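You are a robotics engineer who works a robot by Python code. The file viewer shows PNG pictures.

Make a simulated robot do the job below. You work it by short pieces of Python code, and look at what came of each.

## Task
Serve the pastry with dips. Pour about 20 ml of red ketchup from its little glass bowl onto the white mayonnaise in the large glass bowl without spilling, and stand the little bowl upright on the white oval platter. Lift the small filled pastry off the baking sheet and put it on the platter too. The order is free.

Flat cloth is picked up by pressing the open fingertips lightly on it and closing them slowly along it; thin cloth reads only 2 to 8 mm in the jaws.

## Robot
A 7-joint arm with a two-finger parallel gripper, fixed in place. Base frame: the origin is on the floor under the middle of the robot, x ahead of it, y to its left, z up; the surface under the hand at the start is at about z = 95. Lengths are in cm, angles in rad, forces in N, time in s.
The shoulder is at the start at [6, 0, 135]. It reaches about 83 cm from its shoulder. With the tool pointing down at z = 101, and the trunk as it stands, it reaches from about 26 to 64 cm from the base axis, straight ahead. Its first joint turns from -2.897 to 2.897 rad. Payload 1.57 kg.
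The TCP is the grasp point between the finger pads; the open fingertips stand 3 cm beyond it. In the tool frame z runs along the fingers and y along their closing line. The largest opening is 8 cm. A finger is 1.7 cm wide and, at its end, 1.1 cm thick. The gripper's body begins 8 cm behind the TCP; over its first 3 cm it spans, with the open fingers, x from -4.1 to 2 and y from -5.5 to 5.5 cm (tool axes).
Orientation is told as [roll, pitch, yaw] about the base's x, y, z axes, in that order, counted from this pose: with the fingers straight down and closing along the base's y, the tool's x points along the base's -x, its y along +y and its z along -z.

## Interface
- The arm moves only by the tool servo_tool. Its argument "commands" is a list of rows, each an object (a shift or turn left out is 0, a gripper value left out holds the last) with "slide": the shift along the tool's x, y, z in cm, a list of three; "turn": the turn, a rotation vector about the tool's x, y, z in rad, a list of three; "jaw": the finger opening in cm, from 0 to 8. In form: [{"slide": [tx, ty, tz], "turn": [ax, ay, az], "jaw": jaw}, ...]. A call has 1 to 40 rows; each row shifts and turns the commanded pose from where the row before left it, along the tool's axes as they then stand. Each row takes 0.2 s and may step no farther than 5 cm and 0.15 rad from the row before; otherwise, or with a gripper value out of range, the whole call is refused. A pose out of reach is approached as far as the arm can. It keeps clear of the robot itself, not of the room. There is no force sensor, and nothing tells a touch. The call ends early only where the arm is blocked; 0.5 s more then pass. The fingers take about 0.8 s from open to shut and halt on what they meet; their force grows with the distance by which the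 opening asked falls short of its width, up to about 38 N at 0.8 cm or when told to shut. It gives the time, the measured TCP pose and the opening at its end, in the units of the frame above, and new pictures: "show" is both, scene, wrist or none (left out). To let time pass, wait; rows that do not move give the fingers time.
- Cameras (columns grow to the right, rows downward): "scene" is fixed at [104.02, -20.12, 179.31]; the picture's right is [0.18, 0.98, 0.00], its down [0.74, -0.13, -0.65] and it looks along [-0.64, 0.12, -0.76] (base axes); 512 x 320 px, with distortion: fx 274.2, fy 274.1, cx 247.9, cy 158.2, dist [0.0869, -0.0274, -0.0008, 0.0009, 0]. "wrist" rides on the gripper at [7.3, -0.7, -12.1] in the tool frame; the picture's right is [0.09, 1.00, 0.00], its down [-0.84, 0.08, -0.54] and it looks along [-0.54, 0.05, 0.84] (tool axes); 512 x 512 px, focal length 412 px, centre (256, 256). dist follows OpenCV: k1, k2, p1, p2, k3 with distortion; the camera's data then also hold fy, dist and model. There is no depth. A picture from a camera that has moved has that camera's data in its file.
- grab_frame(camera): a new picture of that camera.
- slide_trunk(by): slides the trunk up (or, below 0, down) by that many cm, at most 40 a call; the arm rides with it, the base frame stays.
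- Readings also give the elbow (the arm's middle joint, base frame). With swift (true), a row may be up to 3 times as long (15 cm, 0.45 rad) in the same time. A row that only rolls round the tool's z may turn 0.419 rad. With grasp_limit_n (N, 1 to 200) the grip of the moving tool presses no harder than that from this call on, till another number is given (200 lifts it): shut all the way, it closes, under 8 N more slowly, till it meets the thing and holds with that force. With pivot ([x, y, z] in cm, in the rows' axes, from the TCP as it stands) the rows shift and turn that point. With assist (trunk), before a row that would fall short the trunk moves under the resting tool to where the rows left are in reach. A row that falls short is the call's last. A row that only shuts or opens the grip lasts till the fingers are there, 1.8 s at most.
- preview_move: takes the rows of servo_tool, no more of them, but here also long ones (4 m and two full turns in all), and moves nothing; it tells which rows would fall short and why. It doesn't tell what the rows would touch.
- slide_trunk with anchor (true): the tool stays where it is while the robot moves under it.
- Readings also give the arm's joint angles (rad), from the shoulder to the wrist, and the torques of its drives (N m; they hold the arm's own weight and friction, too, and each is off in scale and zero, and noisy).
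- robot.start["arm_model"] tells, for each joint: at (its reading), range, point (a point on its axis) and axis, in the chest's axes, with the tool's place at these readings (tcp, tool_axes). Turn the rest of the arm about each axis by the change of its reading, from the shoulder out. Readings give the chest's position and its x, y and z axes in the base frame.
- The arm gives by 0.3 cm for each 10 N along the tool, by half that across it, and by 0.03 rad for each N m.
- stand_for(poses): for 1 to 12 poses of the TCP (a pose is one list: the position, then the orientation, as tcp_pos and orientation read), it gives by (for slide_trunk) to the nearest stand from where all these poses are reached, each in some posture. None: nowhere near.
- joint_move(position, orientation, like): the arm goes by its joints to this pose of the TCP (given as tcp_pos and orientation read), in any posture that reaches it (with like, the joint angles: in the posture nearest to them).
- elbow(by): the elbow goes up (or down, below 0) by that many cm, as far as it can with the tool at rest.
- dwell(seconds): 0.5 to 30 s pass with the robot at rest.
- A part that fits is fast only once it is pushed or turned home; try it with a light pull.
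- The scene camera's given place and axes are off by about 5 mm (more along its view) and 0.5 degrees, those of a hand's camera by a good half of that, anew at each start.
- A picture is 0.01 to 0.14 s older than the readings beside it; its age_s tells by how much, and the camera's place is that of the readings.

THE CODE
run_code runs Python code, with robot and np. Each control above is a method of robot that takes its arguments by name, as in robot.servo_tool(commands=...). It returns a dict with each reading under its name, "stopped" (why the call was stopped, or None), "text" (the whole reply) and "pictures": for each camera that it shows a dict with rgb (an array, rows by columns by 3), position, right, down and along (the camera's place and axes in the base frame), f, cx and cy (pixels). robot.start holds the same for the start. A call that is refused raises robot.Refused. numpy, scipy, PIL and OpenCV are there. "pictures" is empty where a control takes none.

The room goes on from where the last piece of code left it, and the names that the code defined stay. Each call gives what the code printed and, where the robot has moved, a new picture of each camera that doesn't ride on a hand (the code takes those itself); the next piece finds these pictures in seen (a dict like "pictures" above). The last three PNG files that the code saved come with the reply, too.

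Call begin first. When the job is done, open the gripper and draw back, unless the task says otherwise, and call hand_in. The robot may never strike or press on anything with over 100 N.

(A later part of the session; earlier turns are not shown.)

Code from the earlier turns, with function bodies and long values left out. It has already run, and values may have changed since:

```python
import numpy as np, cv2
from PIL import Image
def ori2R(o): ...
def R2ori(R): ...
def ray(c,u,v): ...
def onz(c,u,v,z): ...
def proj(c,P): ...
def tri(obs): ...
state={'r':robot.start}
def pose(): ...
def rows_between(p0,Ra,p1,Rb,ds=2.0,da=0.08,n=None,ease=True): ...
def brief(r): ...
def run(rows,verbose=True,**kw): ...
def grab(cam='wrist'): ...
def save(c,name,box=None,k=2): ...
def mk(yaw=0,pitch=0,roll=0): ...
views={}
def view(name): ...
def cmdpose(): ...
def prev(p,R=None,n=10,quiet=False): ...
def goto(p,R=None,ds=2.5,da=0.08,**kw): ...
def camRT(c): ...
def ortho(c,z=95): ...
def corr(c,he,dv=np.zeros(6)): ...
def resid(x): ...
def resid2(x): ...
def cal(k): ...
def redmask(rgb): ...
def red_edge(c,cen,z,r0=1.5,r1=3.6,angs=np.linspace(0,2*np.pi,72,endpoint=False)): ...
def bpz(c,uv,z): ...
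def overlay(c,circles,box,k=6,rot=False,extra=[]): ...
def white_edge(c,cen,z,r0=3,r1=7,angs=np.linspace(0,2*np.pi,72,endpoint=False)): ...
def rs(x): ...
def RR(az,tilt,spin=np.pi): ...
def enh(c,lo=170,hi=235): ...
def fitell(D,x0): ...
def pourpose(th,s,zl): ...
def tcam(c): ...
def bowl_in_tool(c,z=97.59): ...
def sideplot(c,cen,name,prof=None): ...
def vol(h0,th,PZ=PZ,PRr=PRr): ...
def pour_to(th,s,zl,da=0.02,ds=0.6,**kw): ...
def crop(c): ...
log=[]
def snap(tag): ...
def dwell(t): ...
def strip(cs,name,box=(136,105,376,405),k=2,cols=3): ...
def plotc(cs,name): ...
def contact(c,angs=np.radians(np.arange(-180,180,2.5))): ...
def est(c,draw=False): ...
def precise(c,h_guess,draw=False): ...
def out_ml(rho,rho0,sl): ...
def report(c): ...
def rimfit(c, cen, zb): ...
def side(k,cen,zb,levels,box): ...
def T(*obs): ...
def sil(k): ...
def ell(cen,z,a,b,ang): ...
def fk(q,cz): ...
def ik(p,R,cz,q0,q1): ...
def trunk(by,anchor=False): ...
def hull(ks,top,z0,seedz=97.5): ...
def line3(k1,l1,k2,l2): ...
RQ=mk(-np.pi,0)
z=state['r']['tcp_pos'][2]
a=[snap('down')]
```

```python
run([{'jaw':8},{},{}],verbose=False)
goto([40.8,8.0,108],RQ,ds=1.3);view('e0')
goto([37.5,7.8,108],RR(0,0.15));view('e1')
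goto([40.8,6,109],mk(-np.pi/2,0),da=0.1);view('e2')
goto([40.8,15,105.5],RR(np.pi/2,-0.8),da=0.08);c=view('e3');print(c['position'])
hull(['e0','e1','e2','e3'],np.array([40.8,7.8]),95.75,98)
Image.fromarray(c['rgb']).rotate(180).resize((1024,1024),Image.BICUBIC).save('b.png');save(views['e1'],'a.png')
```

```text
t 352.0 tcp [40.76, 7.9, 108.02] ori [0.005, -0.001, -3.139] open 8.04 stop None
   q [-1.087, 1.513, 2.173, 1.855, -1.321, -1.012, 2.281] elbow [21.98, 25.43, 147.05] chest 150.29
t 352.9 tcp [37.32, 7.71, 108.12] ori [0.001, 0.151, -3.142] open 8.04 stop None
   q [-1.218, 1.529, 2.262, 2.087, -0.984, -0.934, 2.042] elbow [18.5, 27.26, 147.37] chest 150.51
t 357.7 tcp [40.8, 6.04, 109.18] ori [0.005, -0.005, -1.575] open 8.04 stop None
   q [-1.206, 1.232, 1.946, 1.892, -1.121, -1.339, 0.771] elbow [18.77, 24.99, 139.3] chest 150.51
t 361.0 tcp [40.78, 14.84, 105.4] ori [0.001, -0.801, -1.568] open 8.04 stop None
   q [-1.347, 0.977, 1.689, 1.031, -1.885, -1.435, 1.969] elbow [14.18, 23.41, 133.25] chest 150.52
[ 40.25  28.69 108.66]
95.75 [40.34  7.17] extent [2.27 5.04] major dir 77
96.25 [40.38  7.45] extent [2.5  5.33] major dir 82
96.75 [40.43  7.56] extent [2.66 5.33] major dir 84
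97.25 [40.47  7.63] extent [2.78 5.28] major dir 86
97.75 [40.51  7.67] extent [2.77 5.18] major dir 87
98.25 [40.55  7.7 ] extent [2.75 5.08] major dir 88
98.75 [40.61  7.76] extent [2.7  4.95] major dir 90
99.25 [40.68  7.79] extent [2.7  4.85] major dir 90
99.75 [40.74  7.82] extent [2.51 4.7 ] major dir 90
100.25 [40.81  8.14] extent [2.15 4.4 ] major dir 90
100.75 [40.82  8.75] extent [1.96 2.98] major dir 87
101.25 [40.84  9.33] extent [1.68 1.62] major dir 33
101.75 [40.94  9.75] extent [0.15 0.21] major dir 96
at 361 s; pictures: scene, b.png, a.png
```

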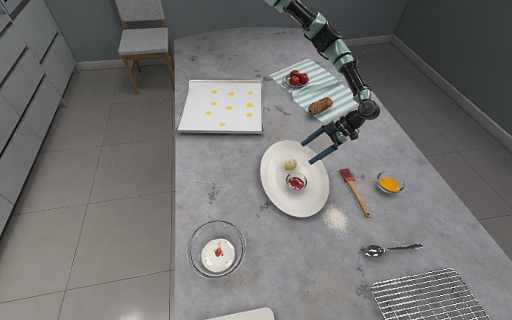

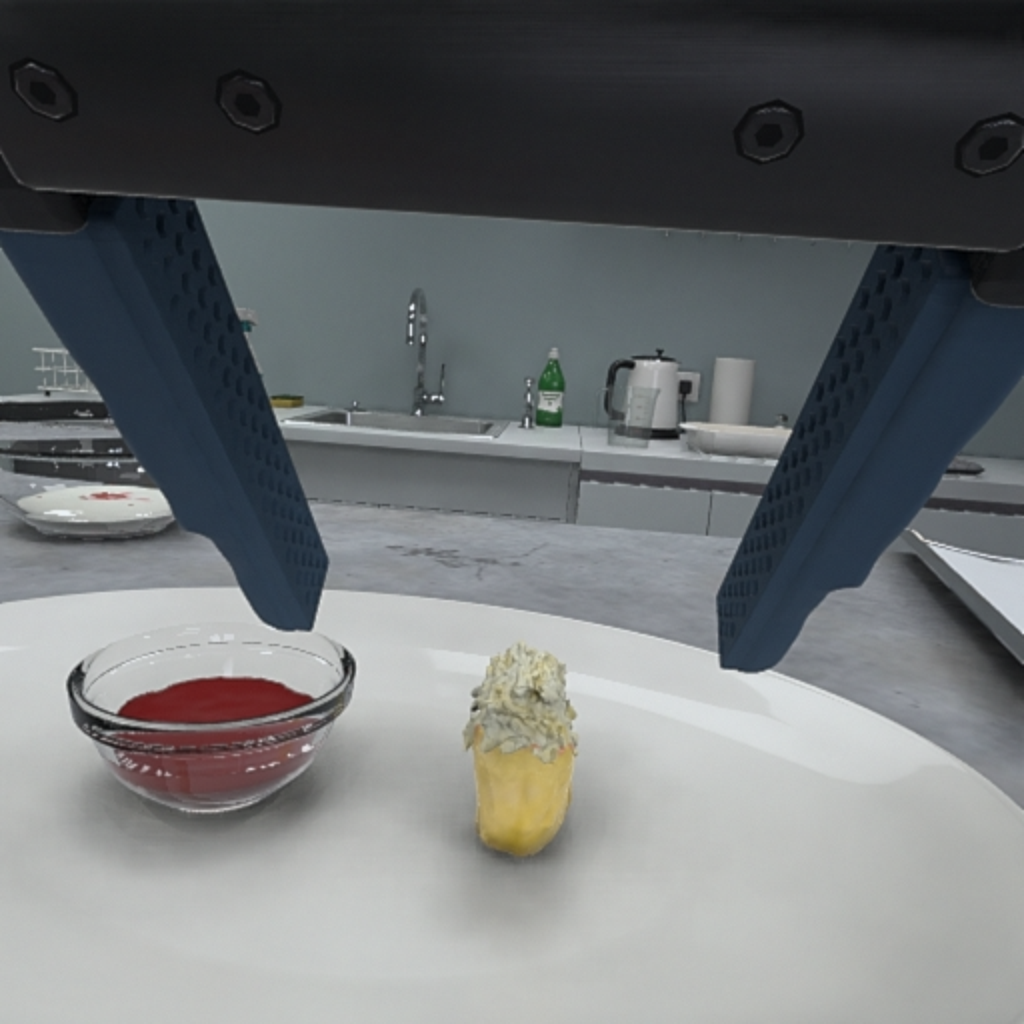

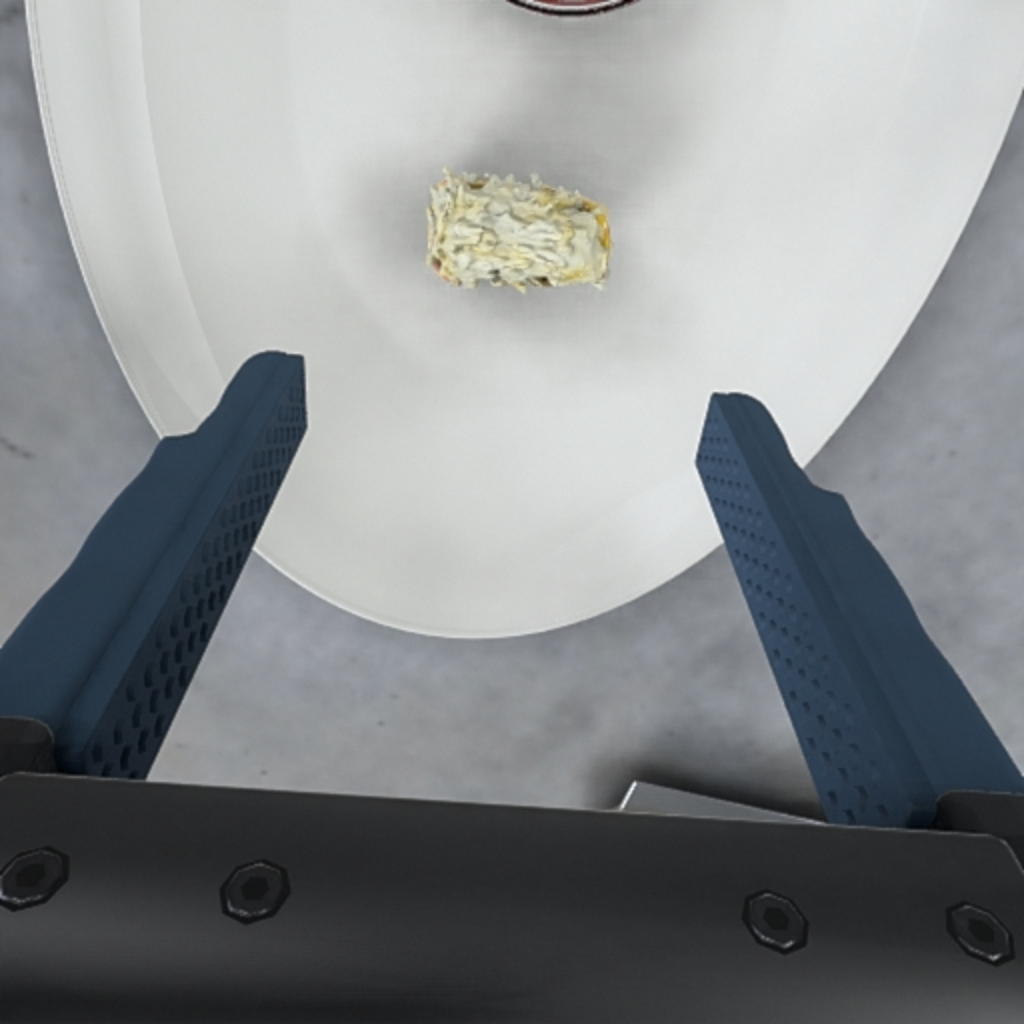

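```python
goto([40.8,14,114],RR(np.pi/2,-0.6))
goto([44,0,117],mk(-0.7,0))
trunk(-10,True)
goto([62,-20,116],mk(-0.3,-0.2));save(view('f1'),'a.png')
goto([45,-8,130],mk(0,0));save(view('f2'),'b.png')
dwell(3)
sc=grab('scene');save(sc,'s.png',(160,60,420,300),5)
```

```text
t 362.6 tcp [40.65, 14.18, 113.94] ori [-0.002, -0.609, -1.566] open 8.04 stop None
   q [-1.491, 1.176, 1.737, 1.527, -1.798, -1.372, 1.581] elbow [10.97, 26.92, 138.56] chest 150.67
t 366.8 tcp [43.65, 0.17, 116.98] ori [-0.005, -0.006, -0.699] open 8.04 stop None
   q [-0.991, 1.372, 1.782, 1.916, -1.312, -1.435, -0.264] elbow [24.61, 23.1, 144.12] chest 150.62
t 368.8 tcp [43.85, 0.12, 117.16] ori [-0.006, -0.007, -0.699] open 8.04 stop None
   q [-1.0, 1.518, 1.576, 1.984, -1.522, -1.578, -0.284] elbow [24.66, 23.28, 139.32] chest 140.73
t 372.3 tcp [62.01, -19.97, 115.76] ori [0.002, -0.193, -0.304] open 8.04 stop None
   q [-0.168, 1.471, 1.503, 1.028, -1.346, -1.414, -0.562] elbow [35.79, 1.91, 137.92] chest 140.76
t 375.8 tcp [45.06, -8.33, 129.75] ori [0.005, 0.001, -0.002] open 8.04 stop None
   q [-0.724, 1.78, 1.368, 1.817, -1.824, -1.717, -1.126] elbow [29.74, 17.11, 147.47] chest 140.59
at 379 s; pictures: scene, a.png, b.png, s.png
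```

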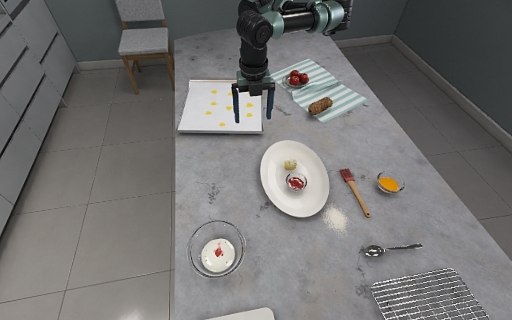

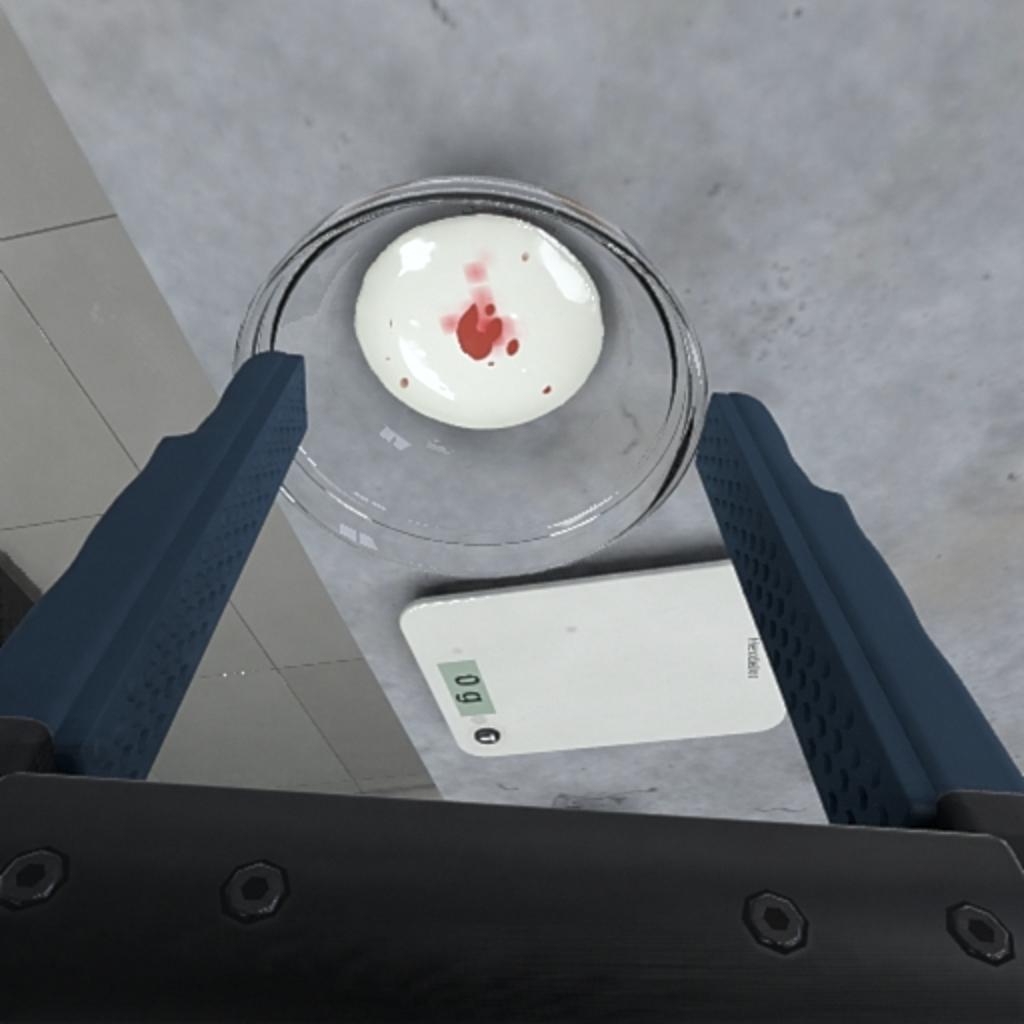

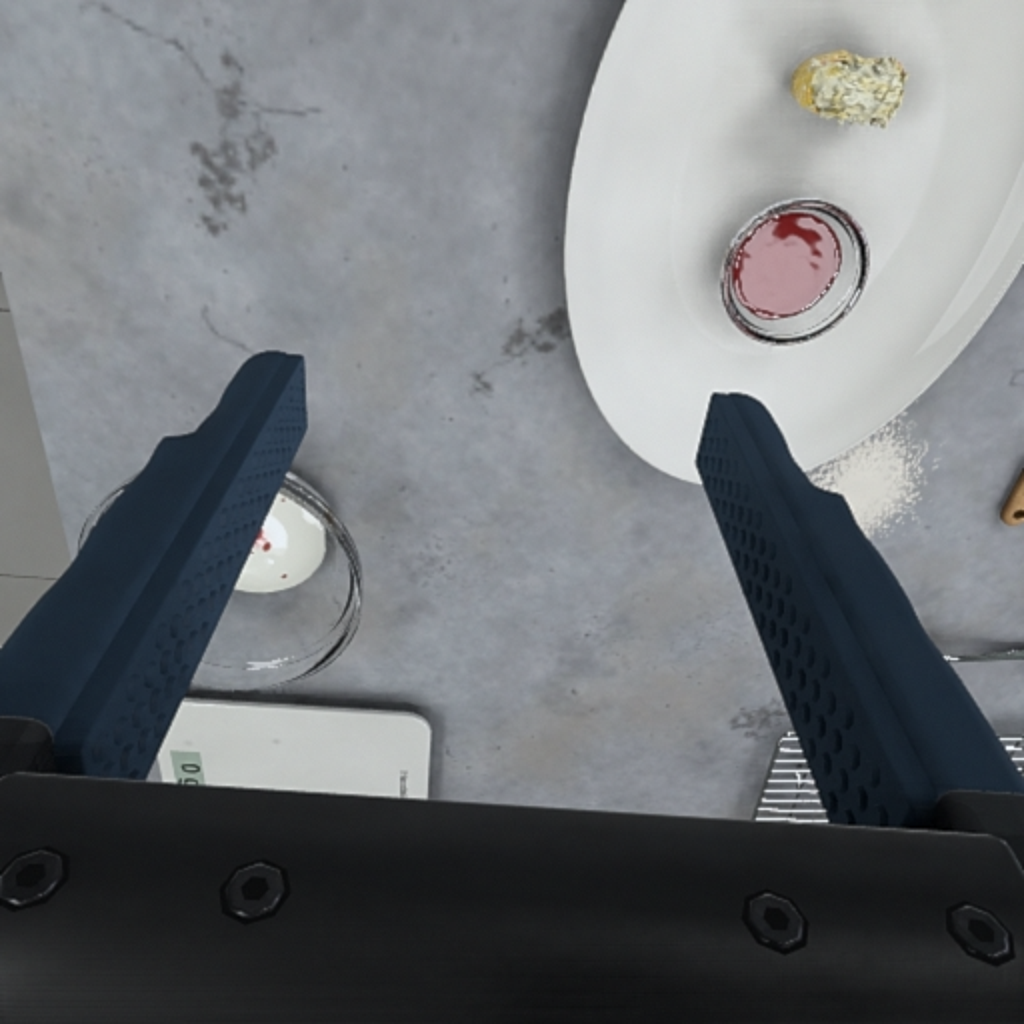

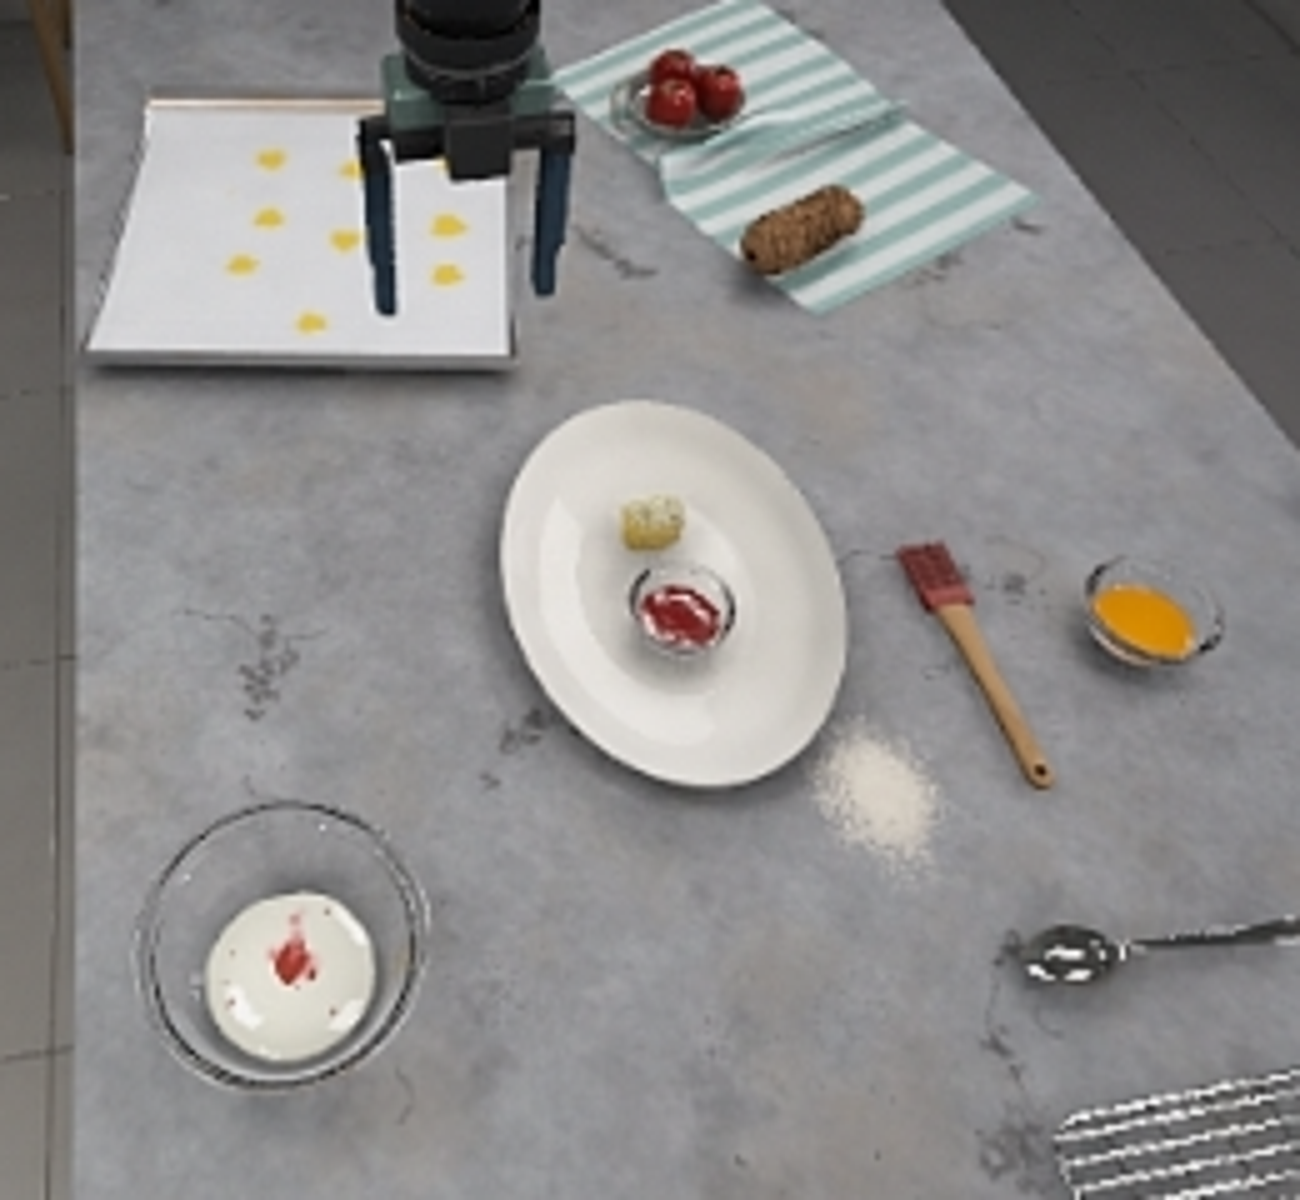

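```python
print('top of heap');T(('f1',512,347),('f2',267,547))
print('speck');T(('f1',547,390),('f2',284,577))
def heap(c,z,angs):
    e=white_edge(c,(70.48,-23.5),z,r0=4.2,r1=6.6,angs=angs);return np.median(np.linalg.norm(bpz(c,e,z)[:,:2]-[70.48,-23.5],axis=1)),len(e)
near=np.radians(np.arange(125,200,4))
print('before the pour',heap(cal(log[2]),96.9,near),heap(cal(log[5]),96.9,near))
print('after',heap(cal('f1'),96.9,near),heap(cal('f1'),96.9,np.radians(np.arange(0,360,6))))
Image.fromarray(overlay(cal('e3'),[((70.48,-23.5,96.96,5.58),(0,0,255))],(405,205,512,260),10,True)).save('a.png')
```

```text
top of heap
[ 70.81 -22.17  97.38] [array([0.7, 0.7]), array([-0.3, -0.5])]
speck
[ 73.19 -21.15  97.44] [array([0.5, 0.8]), array([-0.2, -0.5])]
before the pour (np.float64(5.478748921626934), 18) (np.float64(5.13640937011998), 19)
after (np.float64(5.38934087241336), 18) (np.float64(5.051554653345179), 60)
at 379 s; pictures: a.png
```

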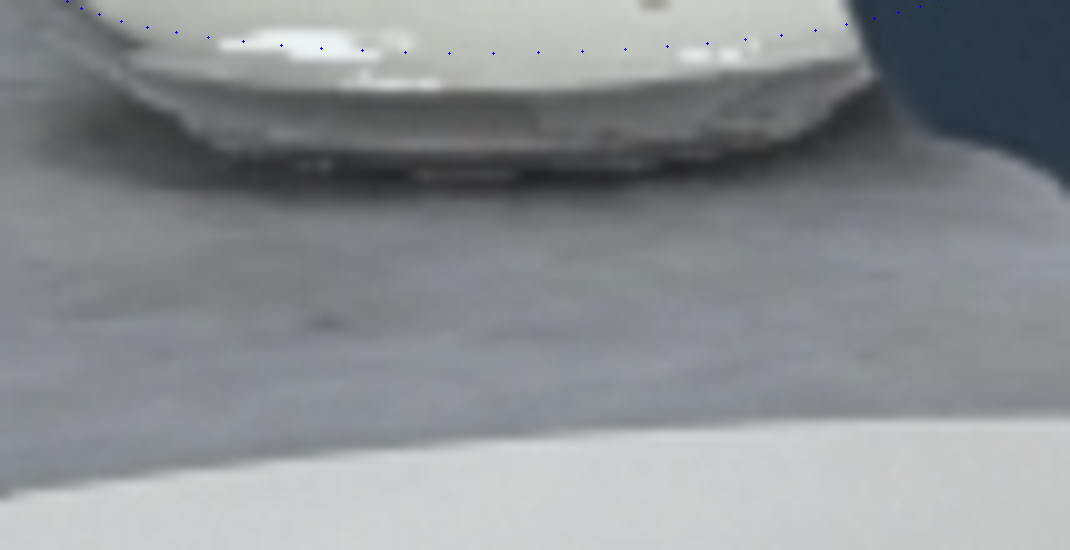

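Request:
hand_in()

```text
Handed in.
```

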